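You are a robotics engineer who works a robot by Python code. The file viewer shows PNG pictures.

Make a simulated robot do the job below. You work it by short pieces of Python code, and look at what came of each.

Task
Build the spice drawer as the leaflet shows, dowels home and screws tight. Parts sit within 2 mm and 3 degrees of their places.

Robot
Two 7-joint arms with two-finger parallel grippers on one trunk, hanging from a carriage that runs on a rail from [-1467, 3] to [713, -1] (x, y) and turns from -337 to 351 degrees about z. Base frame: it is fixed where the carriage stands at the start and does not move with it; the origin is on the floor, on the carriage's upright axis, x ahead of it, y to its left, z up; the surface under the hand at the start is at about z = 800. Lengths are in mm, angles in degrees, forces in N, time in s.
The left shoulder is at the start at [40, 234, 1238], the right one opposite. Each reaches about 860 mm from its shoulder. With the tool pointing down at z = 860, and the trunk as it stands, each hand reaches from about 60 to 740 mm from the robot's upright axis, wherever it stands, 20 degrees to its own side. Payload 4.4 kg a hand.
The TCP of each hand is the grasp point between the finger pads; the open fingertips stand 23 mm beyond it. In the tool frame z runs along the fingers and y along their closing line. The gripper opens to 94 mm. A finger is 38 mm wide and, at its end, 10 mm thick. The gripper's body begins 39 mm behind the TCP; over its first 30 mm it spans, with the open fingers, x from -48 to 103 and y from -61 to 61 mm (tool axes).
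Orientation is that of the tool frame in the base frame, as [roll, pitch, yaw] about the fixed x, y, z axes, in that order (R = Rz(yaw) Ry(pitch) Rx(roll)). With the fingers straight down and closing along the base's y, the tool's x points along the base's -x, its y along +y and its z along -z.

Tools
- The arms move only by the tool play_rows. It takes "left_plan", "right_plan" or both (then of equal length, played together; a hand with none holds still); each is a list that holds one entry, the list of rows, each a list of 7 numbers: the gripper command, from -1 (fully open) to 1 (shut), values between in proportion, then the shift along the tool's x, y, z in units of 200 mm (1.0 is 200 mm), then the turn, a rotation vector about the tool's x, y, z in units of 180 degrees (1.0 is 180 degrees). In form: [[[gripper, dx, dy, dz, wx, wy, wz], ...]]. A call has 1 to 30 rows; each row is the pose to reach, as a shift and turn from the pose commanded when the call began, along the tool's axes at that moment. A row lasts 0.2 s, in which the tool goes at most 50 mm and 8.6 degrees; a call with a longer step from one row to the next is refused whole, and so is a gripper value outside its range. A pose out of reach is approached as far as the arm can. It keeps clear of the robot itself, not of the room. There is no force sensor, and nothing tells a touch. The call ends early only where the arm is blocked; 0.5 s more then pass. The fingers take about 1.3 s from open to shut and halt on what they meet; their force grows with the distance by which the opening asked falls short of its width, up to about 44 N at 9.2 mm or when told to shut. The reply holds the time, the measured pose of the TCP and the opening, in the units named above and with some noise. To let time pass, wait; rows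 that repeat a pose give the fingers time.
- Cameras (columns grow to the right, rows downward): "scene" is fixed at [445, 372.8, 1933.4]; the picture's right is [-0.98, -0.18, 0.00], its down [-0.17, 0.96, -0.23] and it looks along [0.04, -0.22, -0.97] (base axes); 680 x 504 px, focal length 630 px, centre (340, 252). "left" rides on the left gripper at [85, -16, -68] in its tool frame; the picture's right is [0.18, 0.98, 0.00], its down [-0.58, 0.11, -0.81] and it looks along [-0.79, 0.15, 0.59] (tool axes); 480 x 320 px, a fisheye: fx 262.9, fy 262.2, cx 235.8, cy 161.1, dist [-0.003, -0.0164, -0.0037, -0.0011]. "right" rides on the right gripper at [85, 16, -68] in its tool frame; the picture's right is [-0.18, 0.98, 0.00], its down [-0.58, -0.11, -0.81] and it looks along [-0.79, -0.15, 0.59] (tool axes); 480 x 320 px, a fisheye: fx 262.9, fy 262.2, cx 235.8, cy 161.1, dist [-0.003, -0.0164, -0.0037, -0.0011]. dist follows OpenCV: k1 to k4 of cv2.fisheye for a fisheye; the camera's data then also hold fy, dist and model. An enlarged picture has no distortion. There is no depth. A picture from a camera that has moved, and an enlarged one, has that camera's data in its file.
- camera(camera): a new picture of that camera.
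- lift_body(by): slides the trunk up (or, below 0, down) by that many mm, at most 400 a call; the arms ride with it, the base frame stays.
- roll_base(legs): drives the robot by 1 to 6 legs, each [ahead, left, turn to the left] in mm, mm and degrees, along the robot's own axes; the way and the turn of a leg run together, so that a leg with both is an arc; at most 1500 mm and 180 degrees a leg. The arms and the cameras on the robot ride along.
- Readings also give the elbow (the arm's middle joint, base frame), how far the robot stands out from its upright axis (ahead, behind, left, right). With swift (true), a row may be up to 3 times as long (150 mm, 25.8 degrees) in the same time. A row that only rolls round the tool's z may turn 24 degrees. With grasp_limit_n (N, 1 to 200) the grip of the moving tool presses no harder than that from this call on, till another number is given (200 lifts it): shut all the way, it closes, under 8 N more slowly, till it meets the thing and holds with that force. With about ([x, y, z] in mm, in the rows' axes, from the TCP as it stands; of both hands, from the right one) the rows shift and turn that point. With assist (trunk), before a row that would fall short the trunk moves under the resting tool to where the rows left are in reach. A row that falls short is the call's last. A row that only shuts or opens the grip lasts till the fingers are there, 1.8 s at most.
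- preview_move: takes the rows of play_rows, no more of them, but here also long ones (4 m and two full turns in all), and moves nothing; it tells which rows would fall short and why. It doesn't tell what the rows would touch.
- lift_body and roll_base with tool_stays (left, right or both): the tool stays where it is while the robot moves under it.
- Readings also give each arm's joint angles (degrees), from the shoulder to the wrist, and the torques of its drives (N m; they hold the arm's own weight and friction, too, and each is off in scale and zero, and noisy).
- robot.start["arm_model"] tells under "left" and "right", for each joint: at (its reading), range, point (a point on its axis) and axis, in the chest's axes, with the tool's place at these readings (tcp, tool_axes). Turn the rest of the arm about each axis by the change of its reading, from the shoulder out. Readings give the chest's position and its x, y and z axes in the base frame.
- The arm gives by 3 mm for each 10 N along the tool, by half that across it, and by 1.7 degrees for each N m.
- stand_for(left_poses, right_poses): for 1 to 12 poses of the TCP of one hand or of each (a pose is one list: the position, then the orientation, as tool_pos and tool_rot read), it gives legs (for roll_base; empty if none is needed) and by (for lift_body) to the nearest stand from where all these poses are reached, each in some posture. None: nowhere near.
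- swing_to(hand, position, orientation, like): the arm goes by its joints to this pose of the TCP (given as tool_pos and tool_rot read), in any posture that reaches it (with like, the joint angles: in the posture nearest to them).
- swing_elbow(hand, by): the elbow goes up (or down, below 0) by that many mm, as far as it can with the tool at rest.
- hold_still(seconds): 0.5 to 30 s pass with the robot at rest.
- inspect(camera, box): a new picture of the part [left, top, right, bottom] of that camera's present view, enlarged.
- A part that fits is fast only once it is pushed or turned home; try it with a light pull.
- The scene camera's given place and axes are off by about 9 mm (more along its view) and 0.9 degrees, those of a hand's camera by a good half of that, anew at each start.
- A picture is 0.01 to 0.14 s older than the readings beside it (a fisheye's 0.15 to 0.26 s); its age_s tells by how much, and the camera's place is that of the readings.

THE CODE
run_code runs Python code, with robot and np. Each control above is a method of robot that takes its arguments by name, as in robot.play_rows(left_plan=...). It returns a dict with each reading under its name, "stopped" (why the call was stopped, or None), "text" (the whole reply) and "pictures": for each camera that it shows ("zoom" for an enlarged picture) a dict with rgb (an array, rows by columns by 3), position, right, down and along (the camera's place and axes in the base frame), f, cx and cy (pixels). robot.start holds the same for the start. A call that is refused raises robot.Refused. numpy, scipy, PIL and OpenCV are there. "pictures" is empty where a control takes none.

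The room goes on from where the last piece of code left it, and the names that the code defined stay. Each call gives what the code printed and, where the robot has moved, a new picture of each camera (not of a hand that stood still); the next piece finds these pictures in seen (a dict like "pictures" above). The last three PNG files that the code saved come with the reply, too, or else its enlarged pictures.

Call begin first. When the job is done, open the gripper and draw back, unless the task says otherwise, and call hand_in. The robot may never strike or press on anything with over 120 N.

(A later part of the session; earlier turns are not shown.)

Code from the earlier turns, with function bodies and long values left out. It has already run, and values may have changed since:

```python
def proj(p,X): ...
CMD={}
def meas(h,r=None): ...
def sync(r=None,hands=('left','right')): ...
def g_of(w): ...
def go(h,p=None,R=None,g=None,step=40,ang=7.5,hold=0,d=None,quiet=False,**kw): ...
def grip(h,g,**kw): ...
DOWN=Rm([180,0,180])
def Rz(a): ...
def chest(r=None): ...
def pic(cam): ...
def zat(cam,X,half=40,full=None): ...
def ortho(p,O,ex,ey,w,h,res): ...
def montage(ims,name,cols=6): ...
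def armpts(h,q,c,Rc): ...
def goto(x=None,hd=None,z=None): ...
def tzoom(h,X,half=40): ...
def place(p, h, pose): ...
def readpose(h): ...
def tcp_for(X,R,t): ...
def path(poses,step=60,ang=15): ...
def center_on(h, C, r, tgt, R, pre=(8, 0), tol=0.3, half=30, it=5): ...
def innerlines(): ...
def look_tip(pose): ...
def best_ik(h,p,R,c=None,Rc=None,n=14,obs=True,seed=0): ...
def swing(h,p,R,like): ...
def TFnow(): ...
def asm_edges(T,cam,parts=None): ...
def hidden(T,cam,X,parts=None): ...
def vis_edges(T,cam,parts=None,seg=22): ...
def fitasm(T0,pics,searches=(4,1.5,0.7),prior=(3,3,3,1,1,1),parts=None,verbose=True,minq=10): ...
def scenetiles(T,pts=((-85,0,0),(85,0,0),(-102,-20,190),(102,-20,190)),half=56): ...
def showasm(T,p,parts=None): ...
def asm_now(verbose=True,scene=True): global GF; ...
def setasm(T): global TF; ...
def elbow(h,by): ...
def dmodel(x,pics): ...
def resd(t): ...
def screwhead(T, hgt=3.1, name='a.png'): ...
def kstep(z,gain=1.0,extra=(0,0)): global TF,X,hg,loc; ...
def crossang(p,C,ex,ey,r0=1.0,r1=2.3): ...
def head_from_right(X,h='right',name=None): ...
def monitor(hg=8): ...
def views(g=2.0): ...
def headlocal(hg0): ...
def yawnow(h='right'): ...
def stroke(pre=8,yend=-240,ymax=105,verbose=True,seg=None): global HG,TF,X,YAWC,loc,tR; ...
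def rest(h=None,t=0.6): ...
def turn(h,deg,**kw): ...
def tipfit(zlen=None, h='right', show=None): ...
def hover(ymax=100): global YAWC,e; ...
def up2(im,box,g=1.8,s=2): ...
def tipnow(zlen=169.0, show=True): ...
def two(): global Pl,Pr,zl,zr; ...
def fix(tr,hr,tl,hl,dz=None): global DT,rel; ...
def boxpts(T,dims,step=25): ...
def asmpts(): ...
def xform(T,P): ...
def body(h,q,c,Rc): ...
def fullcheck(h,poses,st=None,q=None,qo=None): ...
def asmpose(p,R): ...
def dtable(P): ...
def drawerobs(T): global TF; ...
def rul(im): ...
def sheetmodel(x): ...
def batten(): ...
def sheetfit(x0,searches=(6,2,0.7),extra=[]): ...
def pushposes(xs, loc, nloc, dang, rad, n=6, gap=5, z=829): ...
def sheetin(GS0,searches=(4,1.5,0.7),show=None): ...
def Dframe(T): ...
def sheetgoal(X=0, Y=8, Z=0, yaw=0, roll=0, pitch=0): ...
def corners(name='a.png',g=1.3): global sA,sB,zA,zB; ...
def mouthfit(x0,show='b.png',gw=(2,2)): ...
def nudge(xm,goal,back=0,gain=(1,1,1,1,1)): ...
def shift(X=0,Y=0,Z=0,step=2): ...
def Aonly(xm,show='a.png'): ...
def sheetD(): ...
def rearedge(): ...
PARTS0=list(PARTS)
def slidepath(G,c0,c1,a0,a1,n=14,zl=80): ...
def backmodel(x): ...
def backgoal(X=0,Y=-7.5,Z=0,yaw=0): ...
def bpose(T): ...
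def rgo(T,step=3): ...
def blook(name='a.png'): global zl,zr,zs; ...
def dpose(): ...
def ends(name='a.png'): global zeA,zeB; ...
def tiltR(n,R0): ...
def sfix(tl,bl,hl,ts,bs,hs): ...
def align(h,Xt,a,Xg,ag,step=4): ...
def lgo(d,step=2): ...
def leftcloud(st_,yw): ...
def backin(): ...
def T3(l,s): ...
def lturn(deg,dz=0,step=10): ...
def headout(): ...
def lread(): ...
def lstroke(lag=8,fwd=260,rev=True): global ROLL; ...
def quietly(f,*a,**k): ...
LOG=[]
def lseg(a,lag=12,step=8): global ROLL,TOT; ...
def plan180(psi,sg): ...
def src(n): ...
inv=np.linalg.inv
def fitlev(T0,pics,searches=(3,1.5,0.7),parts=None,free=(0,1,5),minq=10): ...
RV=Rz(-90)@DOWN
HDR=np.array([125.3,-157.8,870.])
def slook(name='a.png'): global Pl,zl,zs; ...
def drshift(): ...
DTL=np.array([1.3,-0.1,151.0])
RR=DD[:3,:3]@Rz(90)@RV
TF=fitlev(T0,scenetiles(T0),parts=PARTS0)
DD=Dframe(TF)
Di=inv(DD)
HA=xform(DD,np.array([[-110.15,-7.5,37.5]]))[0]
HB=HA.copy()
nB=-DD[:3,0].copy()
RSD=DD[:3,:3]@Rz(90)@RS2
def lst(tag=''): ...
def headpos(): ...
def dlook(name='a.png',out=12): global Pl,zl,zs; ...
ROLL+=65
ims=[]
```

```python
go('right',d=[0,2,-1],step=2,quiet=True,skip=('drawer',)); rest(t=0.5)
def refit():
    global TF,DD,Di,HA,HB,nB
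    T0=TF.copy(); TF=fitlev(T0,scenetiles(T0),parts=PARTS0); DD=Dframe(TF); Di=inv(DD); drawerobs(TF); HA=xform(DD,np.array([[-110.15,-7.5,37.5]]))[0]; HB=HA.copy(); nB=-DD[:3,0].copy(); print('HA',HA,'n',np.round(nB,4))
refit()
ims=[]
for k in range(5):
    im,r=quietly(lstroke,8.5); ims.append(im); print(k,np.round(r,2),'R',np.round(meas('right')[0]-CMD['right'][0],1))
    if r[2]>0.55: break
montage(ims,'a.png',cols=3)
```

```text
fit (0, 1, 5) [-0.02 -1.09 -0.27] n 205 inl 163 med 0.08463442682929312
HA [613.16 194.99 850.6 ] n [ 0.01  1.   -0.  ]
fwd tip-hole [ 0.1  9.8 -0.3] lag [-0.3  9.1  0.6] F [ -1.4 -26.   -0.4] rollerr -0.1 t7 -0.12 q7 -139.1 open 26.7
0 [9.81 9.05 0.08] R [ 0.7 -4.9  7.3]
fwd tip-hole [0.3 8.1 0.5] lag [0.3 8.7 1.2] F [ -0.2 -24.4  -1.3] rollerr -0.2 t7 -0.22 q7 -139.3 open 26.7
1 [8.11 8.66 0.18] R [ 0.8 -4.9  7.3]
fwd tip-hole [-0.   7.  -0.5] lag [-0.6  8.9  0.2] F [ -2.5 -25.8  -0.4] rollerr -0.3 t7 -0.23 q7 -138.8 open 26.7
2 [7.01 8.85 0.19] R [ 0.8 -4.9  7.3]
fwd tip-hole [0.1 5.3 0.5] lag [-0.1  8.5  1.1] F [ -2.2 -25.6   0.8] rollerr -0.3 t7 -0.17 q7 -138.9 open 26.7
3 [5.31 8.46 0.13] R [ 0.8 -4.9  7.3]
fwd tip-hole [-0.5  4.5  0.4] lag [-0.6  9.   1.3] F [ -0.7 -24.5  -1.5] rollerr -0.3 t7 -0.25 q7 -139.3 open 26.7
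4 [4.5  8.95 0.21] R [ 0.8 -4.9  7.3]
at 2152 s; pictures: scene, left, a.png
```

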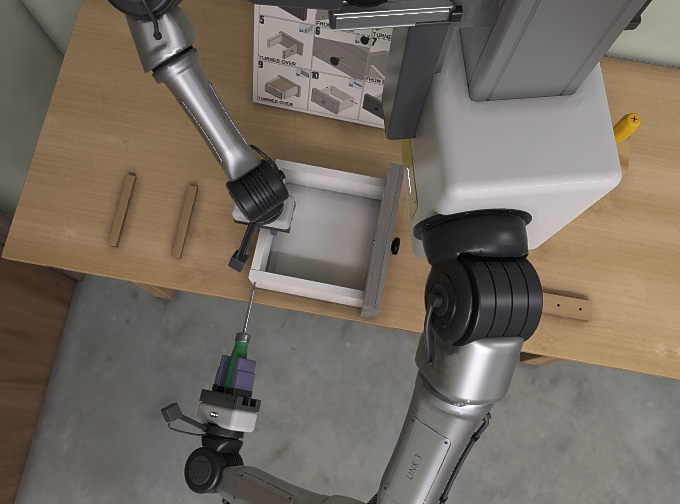

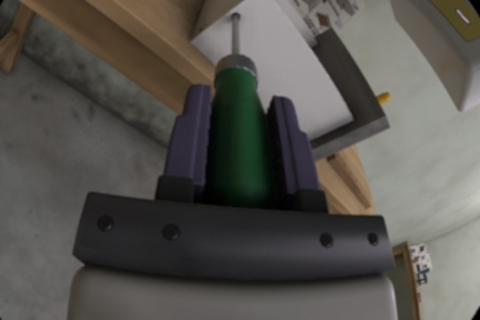

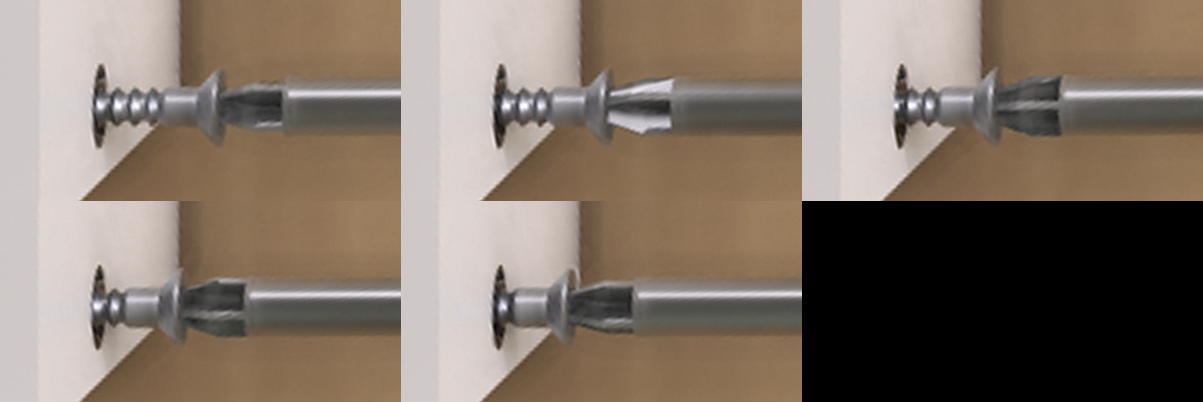

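```python
ims=[]
for k in range(4):
    im,r=quietly(lstroke,10); ims.append(im); print(k,np.round(r,2),'R',np.round(meas('right')[0]-CMD['right'][0],1))
    if r[2]>0.55: break
montage(ims,'a.png',cols=3); ends('b.png')
```

```text
fwd tip-hole [-0.7  3.   0.2] lag [-1.4  8.8  1.3] F [ -2.6 -25.8  -0.4] rollerr -0.6 t7 -0.27 q7 -138.4 open 26.7
0 [3.   8.74 0.23] R [ 0.8 -4.9  7.3]
fwd tip-hole [ 0.6  2.2 -0.7] lag [0.3 9.3 0.2] F [ -1.4 -25.9  -1.3] rollerr -0.4 t7 -0.33 q7 -137.5 open 26.7
1 [2.22 9.26 0.29] R [ 0.8 -5.1  7.2]
fwd tip-hole [0.4 0.4 0.4] lag [-0.5  8.8  2. ] F [ -1.1 -25.1   0.9] rollerr -0.4 t7 -0.41 q7 -138.2 open 26.7
2 [0.42 8.75 0.37] R [ 0.8 -5.1  7.2]
fwd tip-hole [ 0.5 -0.5 -1.3] lag [-0.2  9.2  0.1] F [ -0.9 -26.7  -0.7] rollerr -0.8 t7 -0.46 q7 -136.9 open 26.7
3 [-0.48  9.15  0.42] R [ 0.8 -5.3  7.1]
B: side end, back rear, back front (np.float64(0.7), np.float64(-0.57), np.float64(-15.57))  A: (np.float64(0.81), np.float64(0.43), np.float64(-14.31))
at 2186 s; pictures: scene, left, a.png, b.png
```

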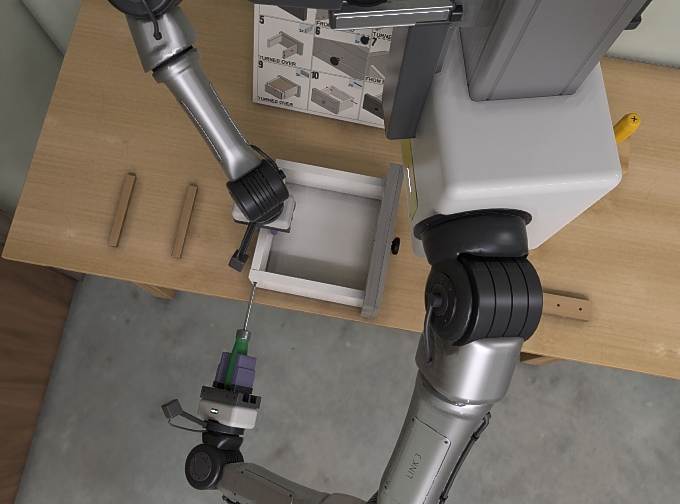

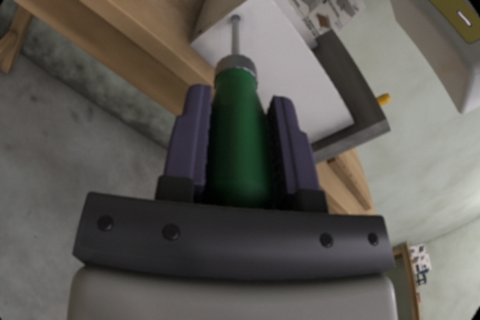

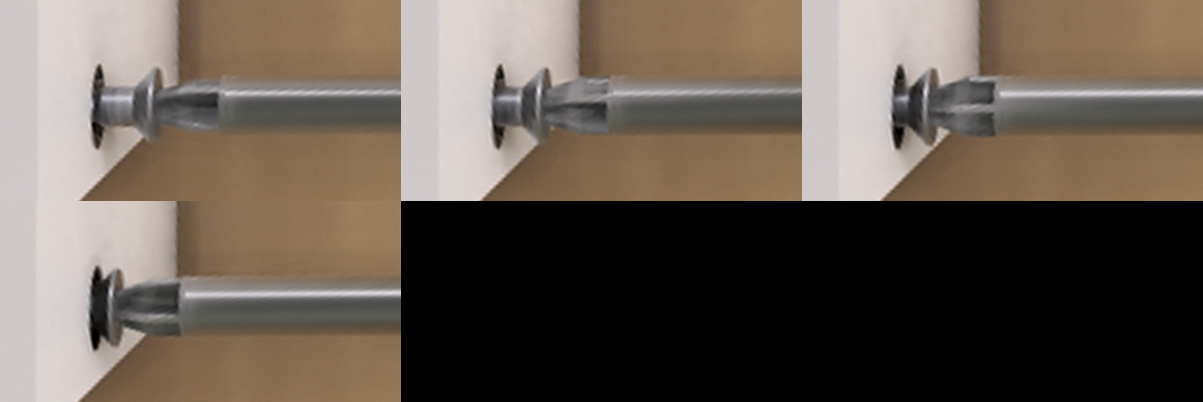

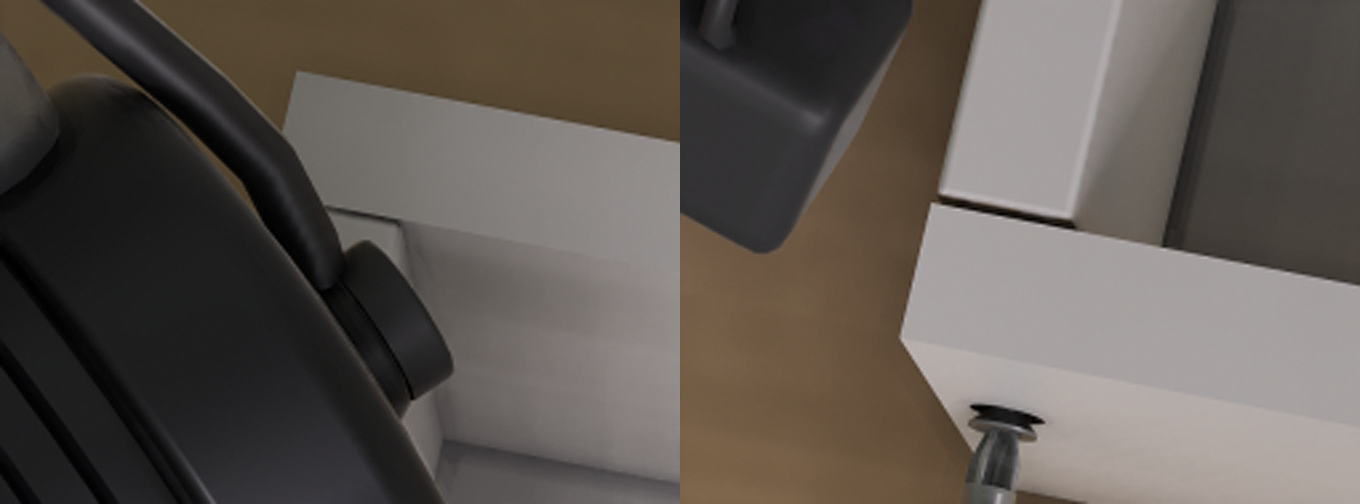

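```python
print('side B log',LOG); LOGB=list(LOG); LOG=[]; TOT=0
go('right',d=[0,1,0],step=2,quiet=True,skip=('drawer',)); rest(t=0.5)
ims=[]
for k in range(6):
    t=quietly(lseg,52,12); ims.append(headpos())
    if t>0.6: break
print(LOG,'R',np.round(meas('right')[0]-CMD['right'][0],1))
montage(ims,'a.png',cols=3)
```

```text
side B log [(52, np.float64(0.39)), (104, np.float64(0.39)), (156, np.float64(0.41)), (208, np.float64(0.41)), (260, np.float64(0.35)), (312, np.float64(0.36)), (364, np.float64(0.33)), (416, np.float64(0.4)), (441, np.float64(0.77)), (445, np.float64(0.84)), (449, np.float64(0.94))]
52 tip-hole [ 0.9 -0.3 -0.3] lag [ 0.3 11.9  1.2] F [  5.9 -19.7  -4.4] rollerr -0.4 t7 -0.38 q7 55.0 open 26.7
104 tip-hole [ 1.  -1.5 -1. ] lag [ 0.1 10.9  0.5] F [  0.3 -23.8  -0.1] rollerr -0.4 t7 -0.31 q7 8.0 open 26.7
156 tip-hole [ 2.  -1.1 -0.1] lag [ 0.9 11.5  1. ] F [ -0.4 -24.8  -1.6] rollerr -0.6 t7 -0.41 q7 -39.6 open 26.7
208 tip-hole [ 2.1 -2.   0.1] lag [ 1.1 10.8  2. ] F [ -3.  -26.4  -0.2] rollerr -0.6 t7 -0.37 q7 -87.6 open 26.7
260 tip-hole [ 0.4 -2.1 -0.9] lag [-0.1 10.9  0.7] F [ -2.4 -30.    0.9] rollerr -0.4 t7 -0.3 q7 -138.2 open 26.7
312 tip-hole [ 0.3 -3.   0.3] lag [-0.5 10.2  1.6] F [  4.9 -20.8  -3.2] rollerr -0.5 t7 -0.39 q7 55.0 open 26.7
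[(52, np.float64(0.32)), (104, np.float64(0.31)), (156, np.float64(0.32)), (208, np.float64(0.28)), (260, np.float64(0.31)), (312, np.float64(0.33))] R [ 0.9 -4.7  6.3]
at 2212 s; pictures: scene, left, a.png
```

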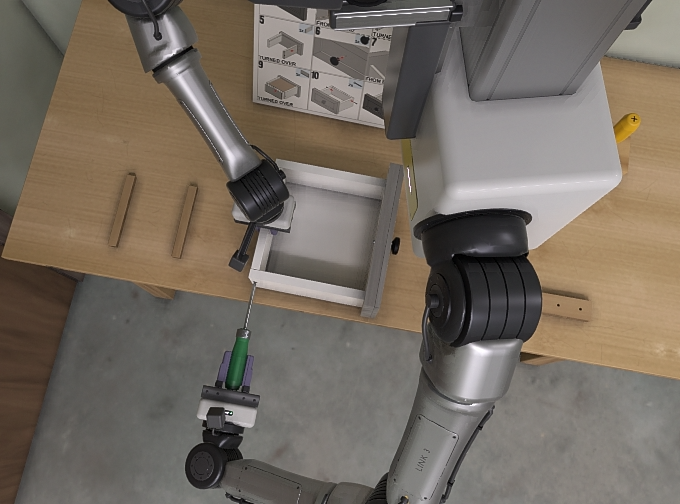

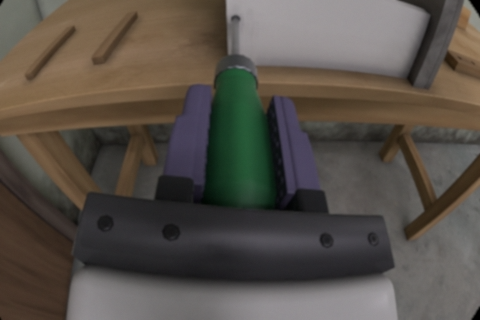

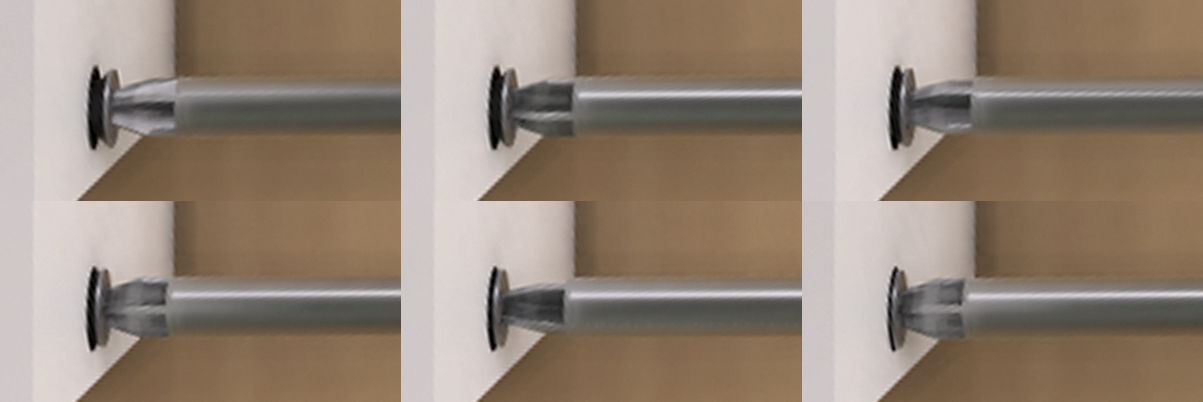

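```python
go('right',d=[0,1,-1],step=2,quiet=True,skip=('drawer',)); rest(t=0.5)
ims=[]
for k in range(8):
    t=quietly(lseg,20,14,step=5); ims.append(headpos())
    if t>0.5: break
print(LOG,'R',np.round(meas('right')[0]-CMD['right'][0],1),ROLL)
montage(ims,'a.png',cols=3); ends('b.png')
```

```text
332 tip-hole [ 1.5 -3.3 -0.3] lag [ 1.3 12.3  1.3] F [  2.8 -25.7  -3.2] rollerr -0.8 t7 -0.4 q7 36.8 open 26.7
352 tip-hole [ 2.1 -3.6 -0. ] lag [ 1.3 13.5  1.4] F [  3.3 -27.8  -4.1] rollerr -0.6 t7 -0.32 q7 18.8 open 26.7
372 tip-hole [ 0.6 -3.3 -0.3] lag [ 0.4 13.9  1. ] F [  3.  -28.8  -3.2] rollerr -0.4 t7 -0.31 q7 0.0 open 26.7
392 tip-hole [ 0.9 -3.5 -0.6] lag [-0.2 13.8  1. ] F [  1.9 -30.   -2.8] rollerr -0.8 t7 -0.44 q7 -17.8 open 26.7
412 tip-hole [-0.6 -3.9  0.7] lag [-1.2 13.4  2.8] F [  1.7 -30.2  -2.5] rollerr -0.4 t7 -0.34 q7 -36.0 open 26.7
432 tip-hole [ 1.4 -4.5 -0.1] lag [ 0.9 12.9  2.2] F [ -1.3 -32.1  -0.6] rollerr -0.7 t7 -0.37 q7 -54.3 open 26.7
452 tip-hole [ 1.6 -5.1 -1.3] lag [ 0.6 12.4  0.8] F [ -1.3 -33.3   0.2] rollerr -0.6 t7 -0.4 q7 -72.8 open 26.7
472 tip-hole [ 1.1 -5.1 -0.1] lag [-0.1 13.8  1.7] F [ -0.8 -35.2  -0.7] rollerr -0.8 t7 -0.42 q7 -91.1 open 26.7
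[(52, np.float64(0.32)), (104, np.float64(0.31)), (156, np.float64(0.32)), (208, np.float64(0.28)), (260, np.float64(0.31)), (312, np.float64(0.33)), (332, np.float64(0.33)), (352, np.float64(0.31)), (372, np.float64(0.29)), (392, np.float64(0.39)), (412, np.float64(0.35)), (432, np.float64(0.38)), (452, np.float64(0.36)), (472, np.float64(0.39))] R [ 0.6 -5.9  5.6] 82
B: side end, back rear, back front (np.float64(0.24), np.float64(-0.6), np.float64(-15.86))  A: (np.float64(1.13), np.float64(0.43), np.float64(-14.33))
at 2238 s; pictures: scene, left, a.png, b.png
```

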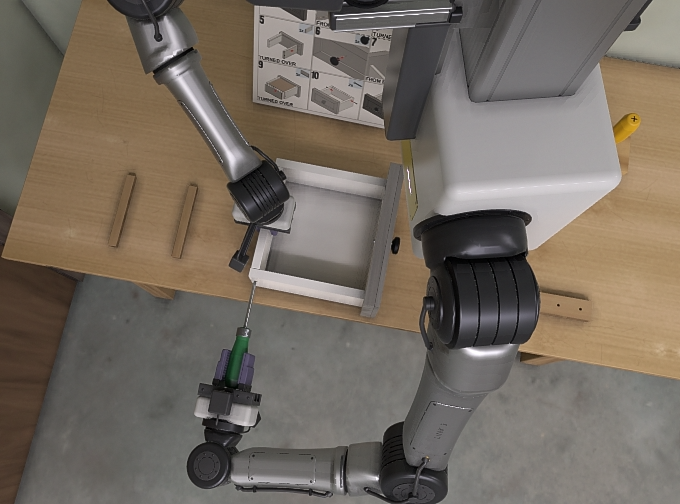

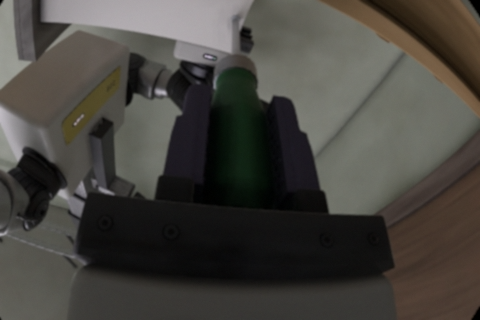

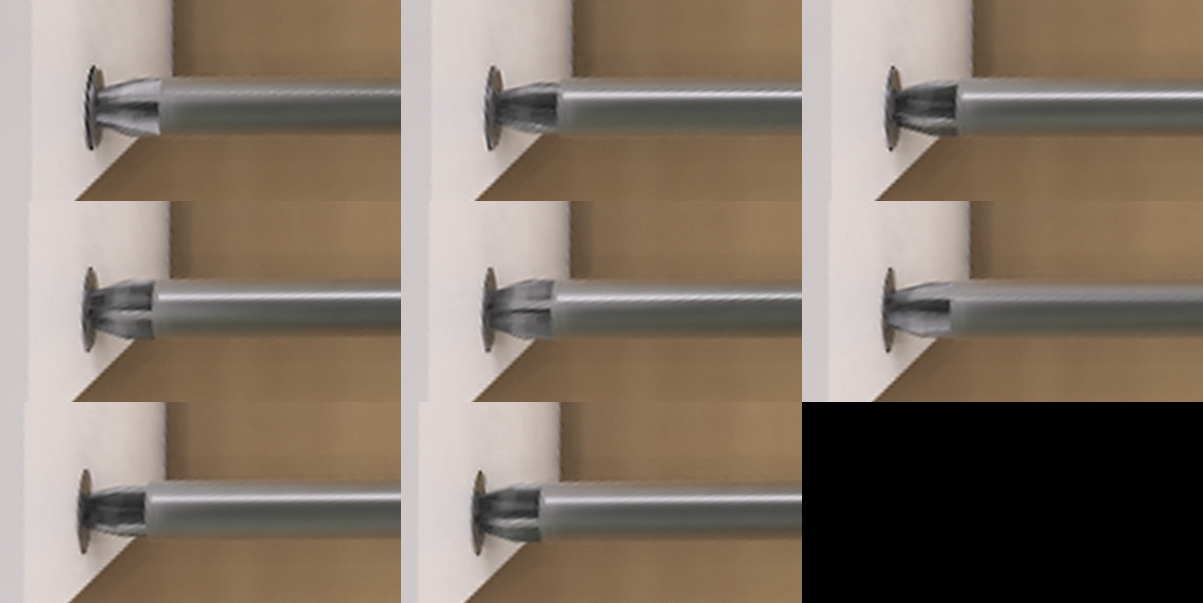

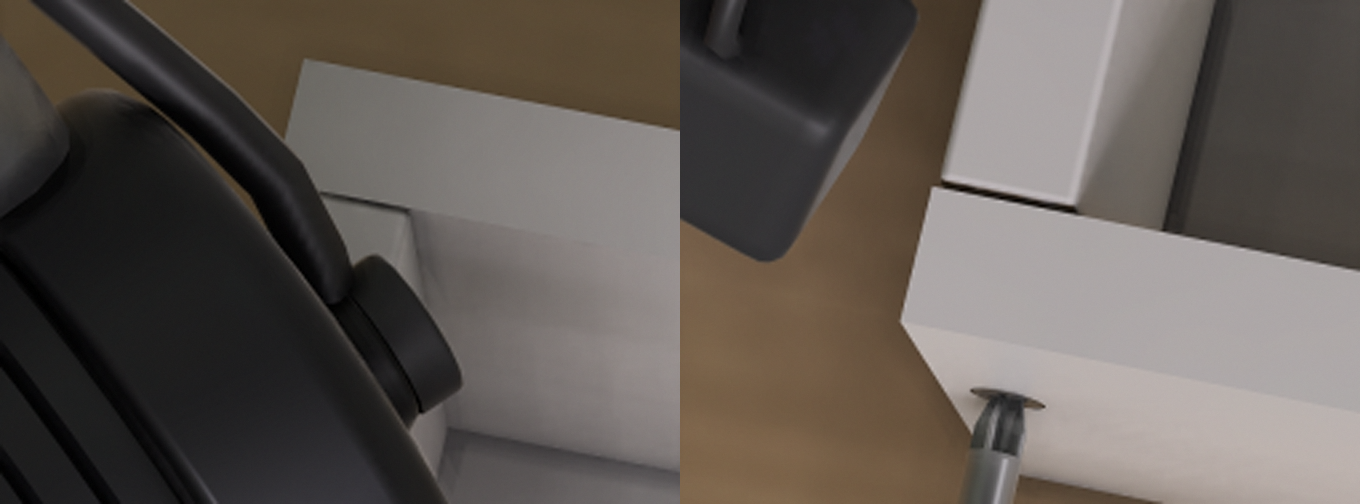

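```python
quietly(lturn,-110-ROLL,step=20); ROLL=-110
def gapim():
    X=xform(DD,np.array([[-95.1,-7.5,72.2]]))[0]; z=zat('scene',X,half=20); im,a,b=ortho(z,X,DD[:3,1],nB,30,14,0.075); return np.clip(im*1.1,0,255).astype(np.uint8)
ims=[gapim()]
for k in range(8):
    t=quietly(lseg,15,14,step=5); ims.append(gapim())
    if t>0.52: break
print([(a,float(b)) for a,b in LOG[-9:]],'R',np.round(meas('right')[0]-CMD['right'][0],1),ROLL)
montage(ims,'a.png',cols=3)
```

```text
487 tip-hole [ 2.4 -5.  -2. ] lag [ 1.9 14.   0.3] F [  6.2 -25.4  -4.3] rollerr -0.8 t7 -0.38 q7 70.5 open 26.7
502 tip-hole [ 1.7 -7.5 -0.7] lag [ 0.9 11.5  1.2] F [  5.9 -25.8  -6. ] rollerr -0.6 t7 -0.48 q7 56.8 open 26.7
517 tip-hole [ 2. -6. -1.] lag [ 0.6 15.1  0.5] F [  5.3 -28.2  -4.6] rollerr -0.5 t7 -0.38 q7 43.3 open 26.7
532 tip-hole [ 2.3 -6.2 -0.9] lag [ 1.3 15.   0.8] F [  2.2 -29.9  -3.6] rollerr -0.6 t7 -0.42 q7 30.0 open 26.7
547 tip-hole [ 1.4 -7.2 -0.9] lag [ 0.6 14.   0.4] F [  3.4 -29.9  -4.4] rollerr -0.6 t7 -0.5 q7 15.9 open 26.7
562 tip-hole [ 1.3 -7.4 -0.5] lag [-0.  13.9  1.8] F [  3.  -30.2  -3.8] rollerr -0.8 t7 -0.43 q7 2.8 open 26.7
577 tip-hole [ 1.2 -7.6 -0. ] lag [-0.2 13.7  2.1] F [  1.1 -28.9  -3. ] rollerr -0.5 t7 -0.49 q7 -11.1 open 26.7
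592 tip-hole [ 0.9 -7.9  0.4] lag [-0.1 13.5  1.7] F [  0.5 -30.7  -2. ] rollerr -0.7 t7 -0.41 q7 -24.6 open 26.7
[(472, 0.39), (487, 0.38), (502, 0.41), (517, 0.34), (532, 0.36), (547, 0.41), (562, 0.39), (577, 0.4), (592, 0.36)] R [ 0.3 -6.8  4.2] 10
at 2263 s; pictures: scene, left, a.png
```

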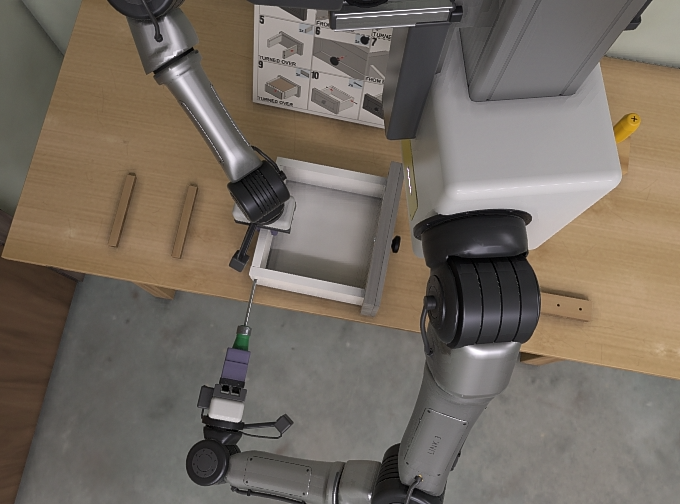

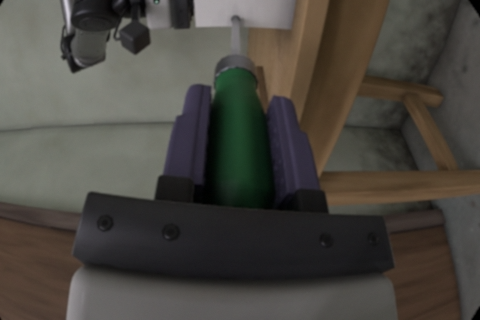

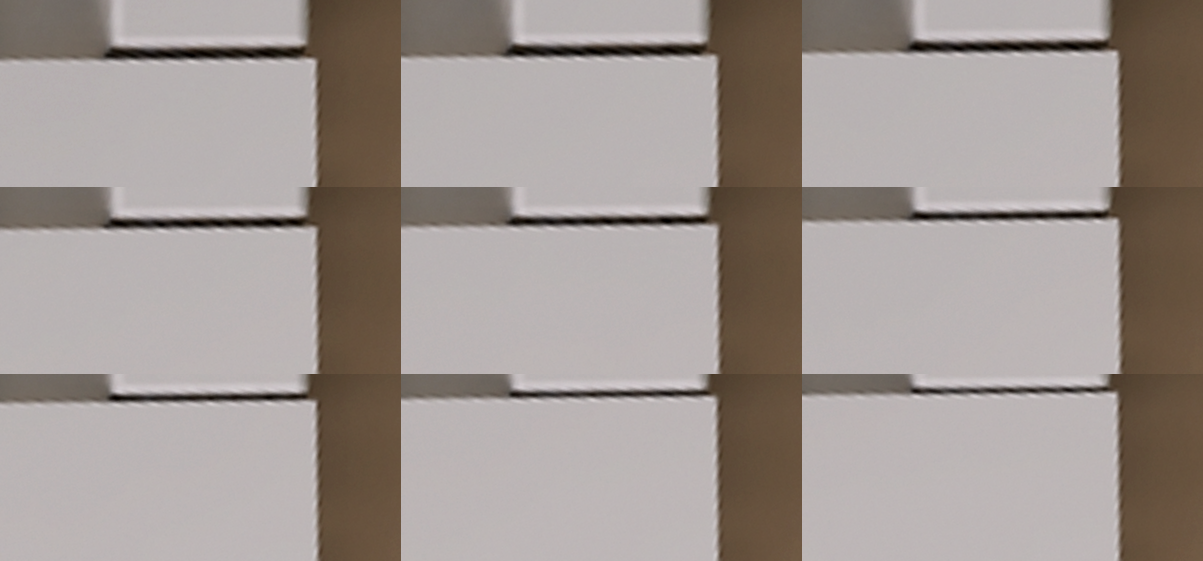

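```python
go('right',d=[0,1,-2],step=2,quiet=True,skip=('drawer',)); rest(t=0.5); refit()
ims=[gapim()]
for k in range(8):
    t=quietly(lseg,12,14,step=4); ims.append(gapim())
    if t>0.55: break
print([(a,float(b)) for a,b in LOG[-9:]],'R',np.round(meas('right')[0]-CMD['right'][0],1),ROLL)
montage(ims,'a.png',cols=3)
```

```text
fit (0, 1, 5) [-0.14 -3.79 -0.37] n 203 inl 141 med 0.14044620299401345
HA [613.72 189.94 850.6 ] n [ 0.02  1.   -0.  ]
604 tip-hole [ 1.3 -3.8 -0.4] lag [-0.1 12.5  1.7] F [ -1.  -30.7  -0.9] rollerr -0.6 t7 -0.36 q7 -35.9 open 26.7
616 tip-hole [ 0.9 -4.5 -0.8] lag [-0.5 13.1  0.2] F [ -2.3 -34.7  -1.1] rollerr -0.7 t7 -0.48 q7 -47.0 open 26.7
628 tip-hole [-0.4 -4.2 -0.4] lag [-1.4 13.4  1.2] F [ -0.4 -34.4  -2.3] rollerr -1.3 t7 -0.59 q7 -57.2 open 26.7
[(517, 0.34), (532, 0.36), (547, 0.41), (562, 0.39), (577, 0.4), (592, 0.36), (604, 0.38), (616, 0.41), (628, 0.57)] R [-0.  -6.4  5.5] 46
at 2273 s; pictures: scene, left, a.png
```

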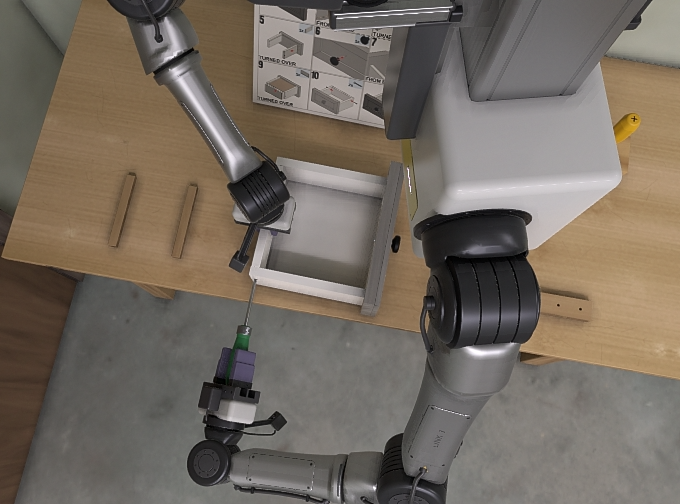

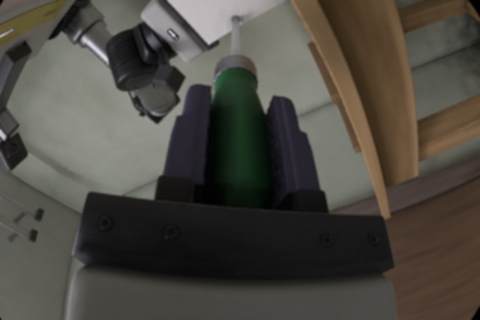

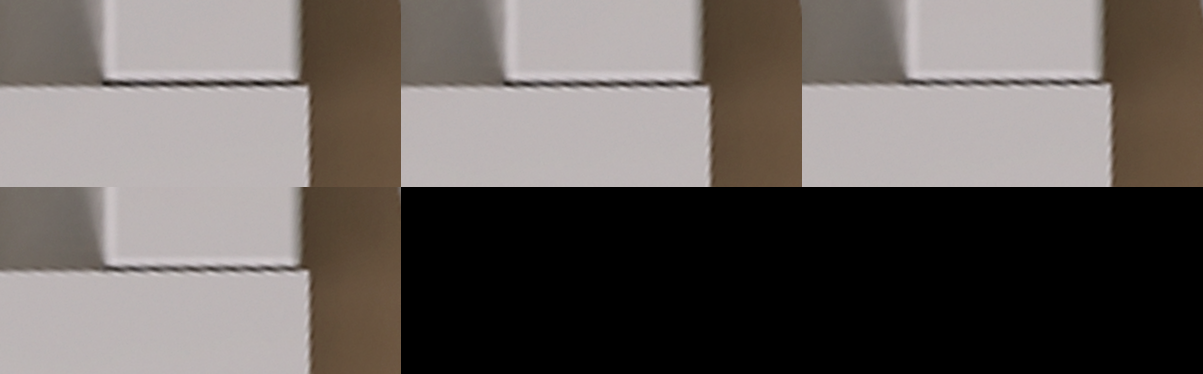

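```python
tp=0.57
for k in range(8):
    t=quietly(lseg,4,15.5,step=2)
    if t>0.9 or t<tp-0.15: break
    tp=t
print([(a,float(b)) for a,b in LOG[-9:]],'R',np.round(meas('right')[0]-CMD['right'][0],1),ROLL)
montage([gapim(),headpos()],'a.png',cols=3)
```

```text
632 tip-hole [-0.1 -4.5 -0.5] lag [-1.1 14.8  1.6] F [ -1.7 -39.3  -1.3] rollerr -1.4 t7 -0.71 q7 -60.6 open 26.7
636 tip-hole [-0.2 -4.6 -0.6] lag [-0.6 14.7  1.1] F [ -0.4 -37.1  -1.1] rollerr -1.4 t7 -0.84 q7 -64.5 open 26.8
640 tip-hole [ 0.7 -3.5 -0.6] lag [ 0.7 15.8  0.6] F [ -1.5 -37.3  -1.6] rollerr -1.8 t7 -0.95 q7 -67.9 open 26.8
644 tip-hole [ 1.4 -3.7 -1. ] lag [ 0.3 15.7  0.2] F [ -2.4 -38.1  -0.7] rollerr -1.6 t7 -0.94 q7 -71.8 open 26.8
648 tip-hole [ 0.9 -3.8 -1.1] lag [ 0.2 15.6  0.7] F [ -1.1 -37.7  -1.9] rollerr -2.1 t7 -1.1 q7 -74.9 open 26.8
[(592, 0.36), (604, 0.38), (616, 0.41), (628, 0.57), (632, 0.65), (636, 0.75), (640, 0.84), (644, 0.86), (648, 0.97)] R [-0.  -6.8  5.5] 66
at 2285 s; pictures: scene, left, a.png
```

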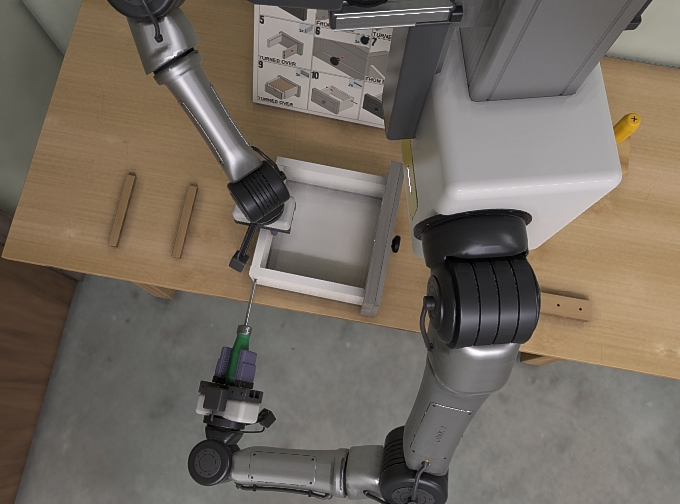

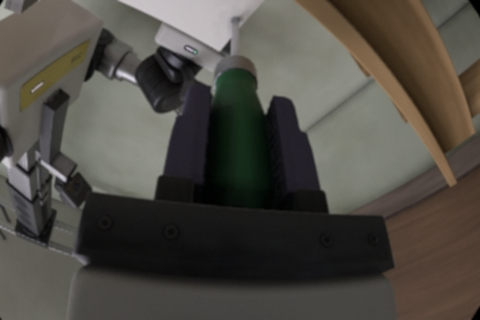

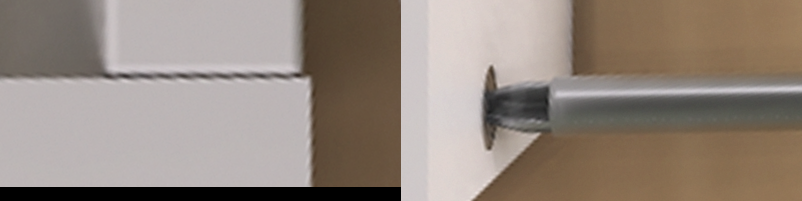

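```python
quietly(lturn,-ROLL,step=10); ROLL=0
lgo(nB*6)
e=meas('right')[0]-CMD['right'][0]; go('right',d=[0,-3,0],step=1.5,quiet=True,skip=('drawer',)); rest(t=0.5)
lgo(nB*8)
e=meas('right')[0]-CMD['right'][0]; print(e); go('right',d=[0,e[1],0],step=1.5,quiet=True,skip=('drawer',)); rest(t=0.5)
lgo(nB*25,step=4); lst()
e=meas('right')[0]-CMD['right'][0]; print(e); go('right',d=[0,e[1],e[2]-1],step=1.5,quiet=True,skip=('drawer',)); rest('right',t=0.5)
grip('right',g_of(45),skip=('drawer',)); rest(t=0.5)
go('right',d=[0,0,70],step=15,quiet=True,skip=('drawer',)); rest('right',t=0.5)
lgo([0,0,14],step=5)
Pl=readpose('left'); zl=place(tzoom('left',Pl[1].T@(HA-Pl[0]),14),'left',Pl); zs=zat('scene',HA,half=20)
montage([np.clip(zl['rgb']*1.2,0,255).astype(np.uint8),zs['rgb']],'a.png')
```

```text
left t=2288.4 pos=[615.8 336.3 851.1] rot=[-90.3   0.2 179.8] open=26.8 err=[-0.5   8.78  1.66] rerr=[ 0.3  -0.2   0.36] q=[  8.  41. -27.  82. 131. -90. -16.] 
left t=2291.0 pos=[616.4 336.9 850.2] rot=[-90.    0.3 179.5] open=26.8 err=[-0.07  1.38  0.76] rerr=[-0.   -0.3   0.06] q=[  9.  40. -27.  81. 131. -91. -16.] 
[ 0.19 -3.59  5.5 ]
left t=2294.5 pos=[617.2 358.7 849.1] rot=[-90.    0.2 179.4] open=26.8 err=[ 0.2  -1.81 -0.34] rerr=[-0.   -0.2  -0.04] q=[ 10.  41. -27.  78. 132. -94. -17.] 
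 tip-hole [ 0.6 17.8 -1.4] lag [ 0.2 -1.8 -0.3] F [ 1.3  0.9 -1.9] rollerr 0.2 t7 -0.03 q7 -17.3 open 26.8
[0.19 0.2  5.5 ]
right t=2296.2 pos=[612.   84.9 864.4] rot=[179.5   0.6  88.9] open=14.8 err=[0.69 0.6  0.8 ] rerr=[-0.61 -0.49 -0.49] q=[  88.    4. -129.  117. -113.   58.   47.] 
right t=2296.9 pos=[612.   84.7 864.5] rot=[179.7   0.2  89.4] open=44.8 err=[0.69 0.4  0.9 ] rerr=[-0.2  -0.3   0.01] q=[  87.    4. -129.  117. -113.   58.   46.] 
right t=2299.4 pos=[611.5  85.3 934.6] rot=[179.7   0.2  89.4] open=44.8 err=[0.19 1.   1.  ] rerr=[-0.2  -0.3   0.01] q=[  96.    6. -123.  124. -105.   60.   46.] 
left t=2301.4 pos=[617.  359.5 864.3] rot=[-90.    0.2 179.4] open=26.8 err=[ 0.   -1.01  0.86] rerr=[-0.   -0.2  -0.04] q=[ 10.  43. -27.  81. 134. -92. -15.]
at 2301 s; pictures: scene, right, left, a.png
```

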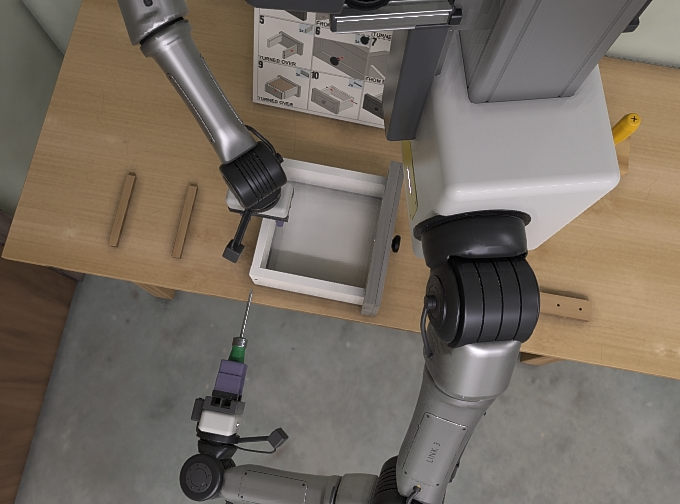

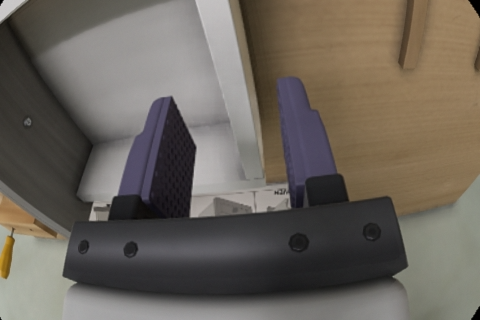

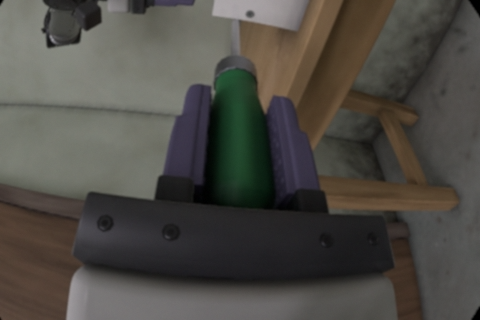

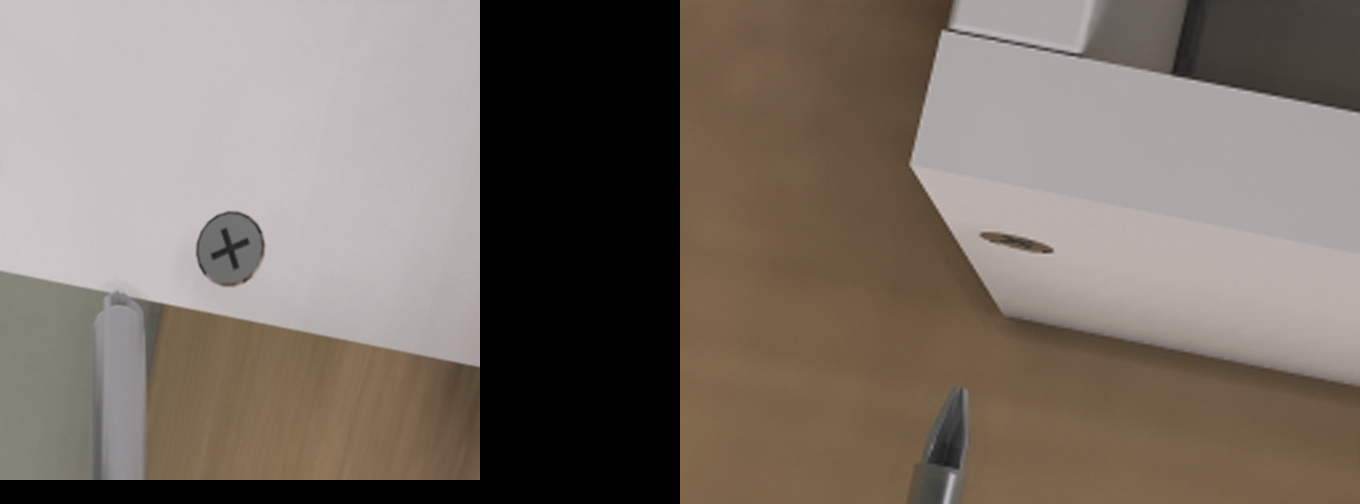

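```python
lgo(nB*60,step=15)
_,_,pP,RP=armpts('right',[135,6,-114,78,-92,62,-40],*chest())
ps=path([CMD['right'],(CMD['right'][0]+[30,0,150],RR),(pP,RP)]); o=fullcheck('right',ps); print(o); assert o['err']<1 and o['marg']>5 and not any(k.startswith('arm') or k.startswith('other') for k in o)
go('right',d=[30,0,150],quiet=True); go('right',pP,RP,quiet=True); rest('right',t=0.6)
refit(); ends('b.png')
f=pic('scene'); ims=[zat('scene',xform(DD,np.array([[s*100,-200,65.]]))[0],half=20,full=f)['rgb'] for s in (1,-1)]
montage(ims,'a.png')
```

```text
left t=2303.3 pos=[620.5 419.1 863.2] rot=[-90.    0.2 179.4] open=26.8 err=[ 2.24 -1.4  -0.24] rerr=[-0.   -0.2  -0.04] q=[  14.   44.  -26.   71.  135. -101.  -18.] 
{'err': np.float64(0.0), 'marg': 17, 'q': array([ 129.,    8., -105.,   78.,  -99.,   69.,  -41.]), 'hand-drawer': 29}
right t=2307.7 pos=[ 913.9  193.  1404.5] rot=[129.6  17.3 121.6] open=44.8 err=[-1.28  1.36 -0.13] rerr=[ 0.04  0.18 -0.09] q=[ 129.    8. -105.   78.  -99.   69.  -41.] 
fit (0, 1, 5) [ 0.05 -0.78  0.26] n 201 inl 141 med 0.17587390569980244
HA [613.28 190.05 850.6 ] n [ 0.02  1.   -0.  ]
B: side end, back rear, back front (np.float64(0.52), np.float64(-0.01), np.float64(-14.58))  A: (np.float64(0.65), np.float64(0.09), np.float64(-14.67))
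at 2308 s; pictures: scene, right, left, b.png, a.png
```

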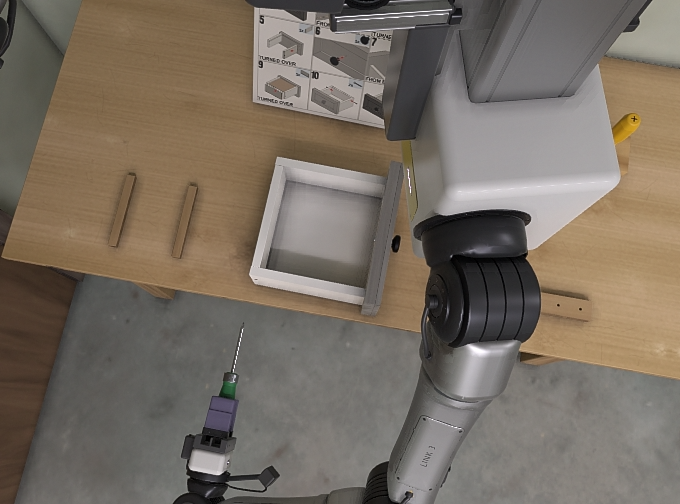

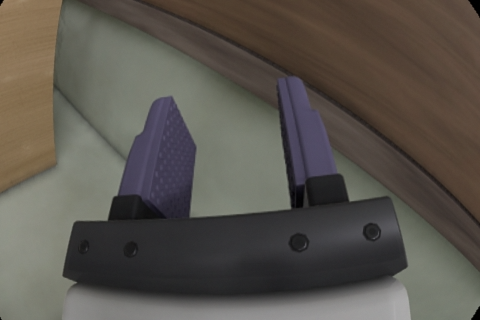

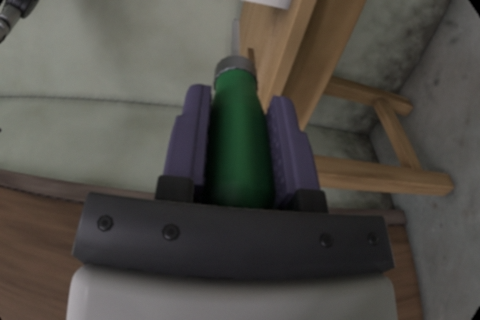

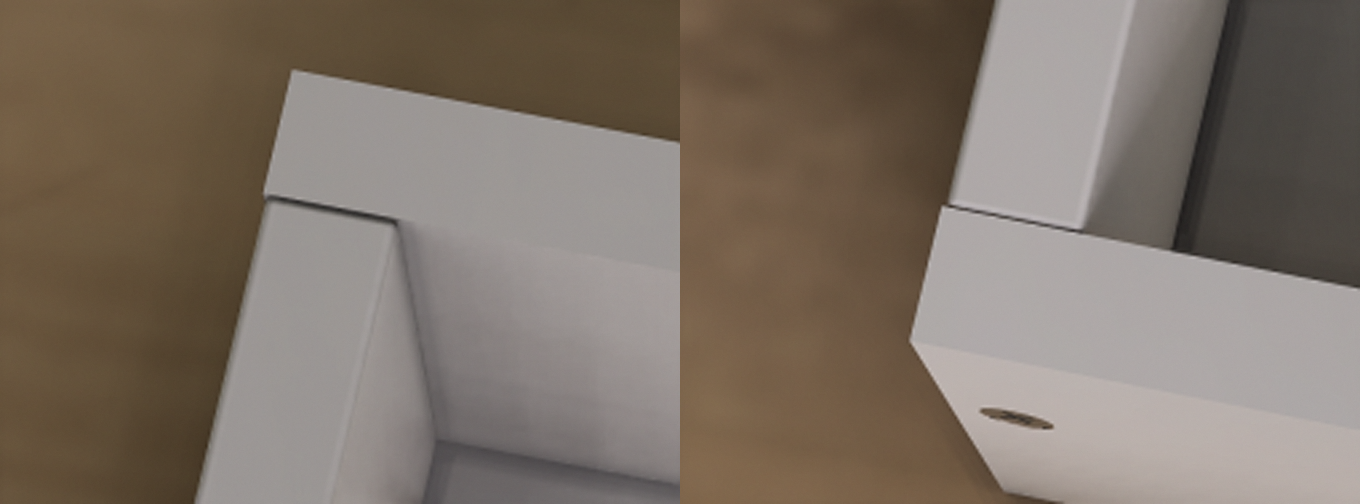

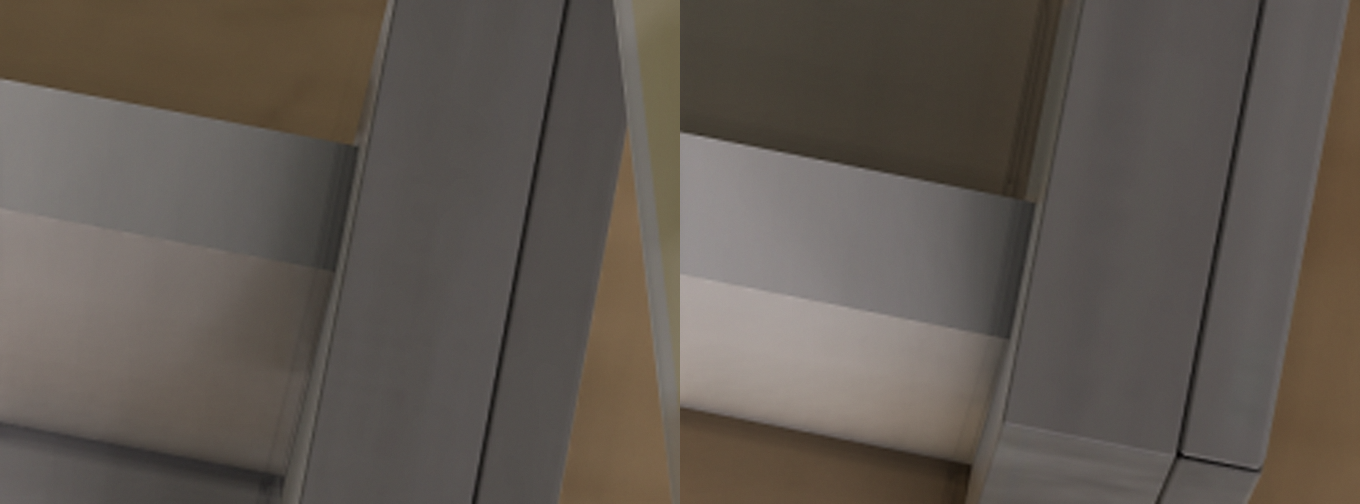

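```python
pe=np.array([660,450,1030.]); Re=Rz(45)@DOWN
ps=path([CMD['left'],(np.array([615,460,910.]),RSD),(pe,Re)]); o=fullcheck('left',ps); print(o); assert o['err']<1 and o['marg']>3 and o.get('load-drawer',99)>40
go('left',[615,460,910.],RSD,quiet=True); go('left',pe,Re,quiet=True); rest('left',t=0.5)
goto(-190,2,1400); sync()
ps2=path([CMD['left'],(np.array([200,300,1120.]),Rz(0)@DOWN),(np.array([150,20,1110.]),RV),(np.array([125.3,-157.8,1080.]),RV)]); o=fullcheck('left',ps2); print(o); assert o['err']<1 and o['marg']>3
go('left',[200,300,1120.],Rz(0)@DOWN,quiet=True); go('left',[150,20,1110.],RV,quiet=True)
go('left',tcp_for(HDR+[0,0,60],RV,DTL),RV,quiet=True,skip=('drivers',)); go('left',tcp_for(HDR+[0,0,8],RV,DTL),RV,step=15,quiet=True,skip=('drivers',)); rest('left',t=0.8)
Pl=readpose('left'); zl=place(tzoom('left',DTL+[0,0,4],20),'left',Pl); zs=zat('scene',HDR+[0,0,8],half=24)
print('pred tip',proj(zl,Pl[0]+Pl[1]@DTL),proj(zs,Pl[0]+Pl[1]@DTL),'hole',proj(zl,HDR),proj(zs,HDR))
montage([np.clip(zl['rgb']*1.2,0,255).astype(np.uint8),zs['rgb']],'a.png')
```

```text
{'err': np.float64(0.2), 'marg': 11, 'q': array([  46.,   62.,  -44.,  117.,   75., -103.,   75.])}
left t=2312.2 pos=[ 659.8  447.9 1030.4] rot=[-179.8   -0.1 -135. ] open=26.8 err=[-0.2 -2.1  0.4] rerr=[-0.21 -0.07  0.  ] q=[  45.   62.  -42.  117.   75. -104.   75.] 
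stand [-189.4, 1.5, 2.7] [-190.7, -0.2, 1402.0]
{'err': np.float64(0.0), 'marg': 8, 'q': array([  53.,   -8.,  -84.,   97.,   54., -104.,    6.]), 'hand-drivers': 42, 'load-drivers': 0}
left t=2329.4 pos=[ 127.6 -161.1 1027.7] rot=[-180.    -0.2   90.1] open=26.8 err=[ 2.2 -2.  -1.3] rerr=[0.2 0.  0.1] q=[ 55.  -8. -93.  92.  56. -93.   7.] 
pred tip [237.38 238.55] [325.59 236.31] hole [221.23 194.7 ] [320.73 272.09]
at 2329 s; pictures: scene, right, left, a.png
```

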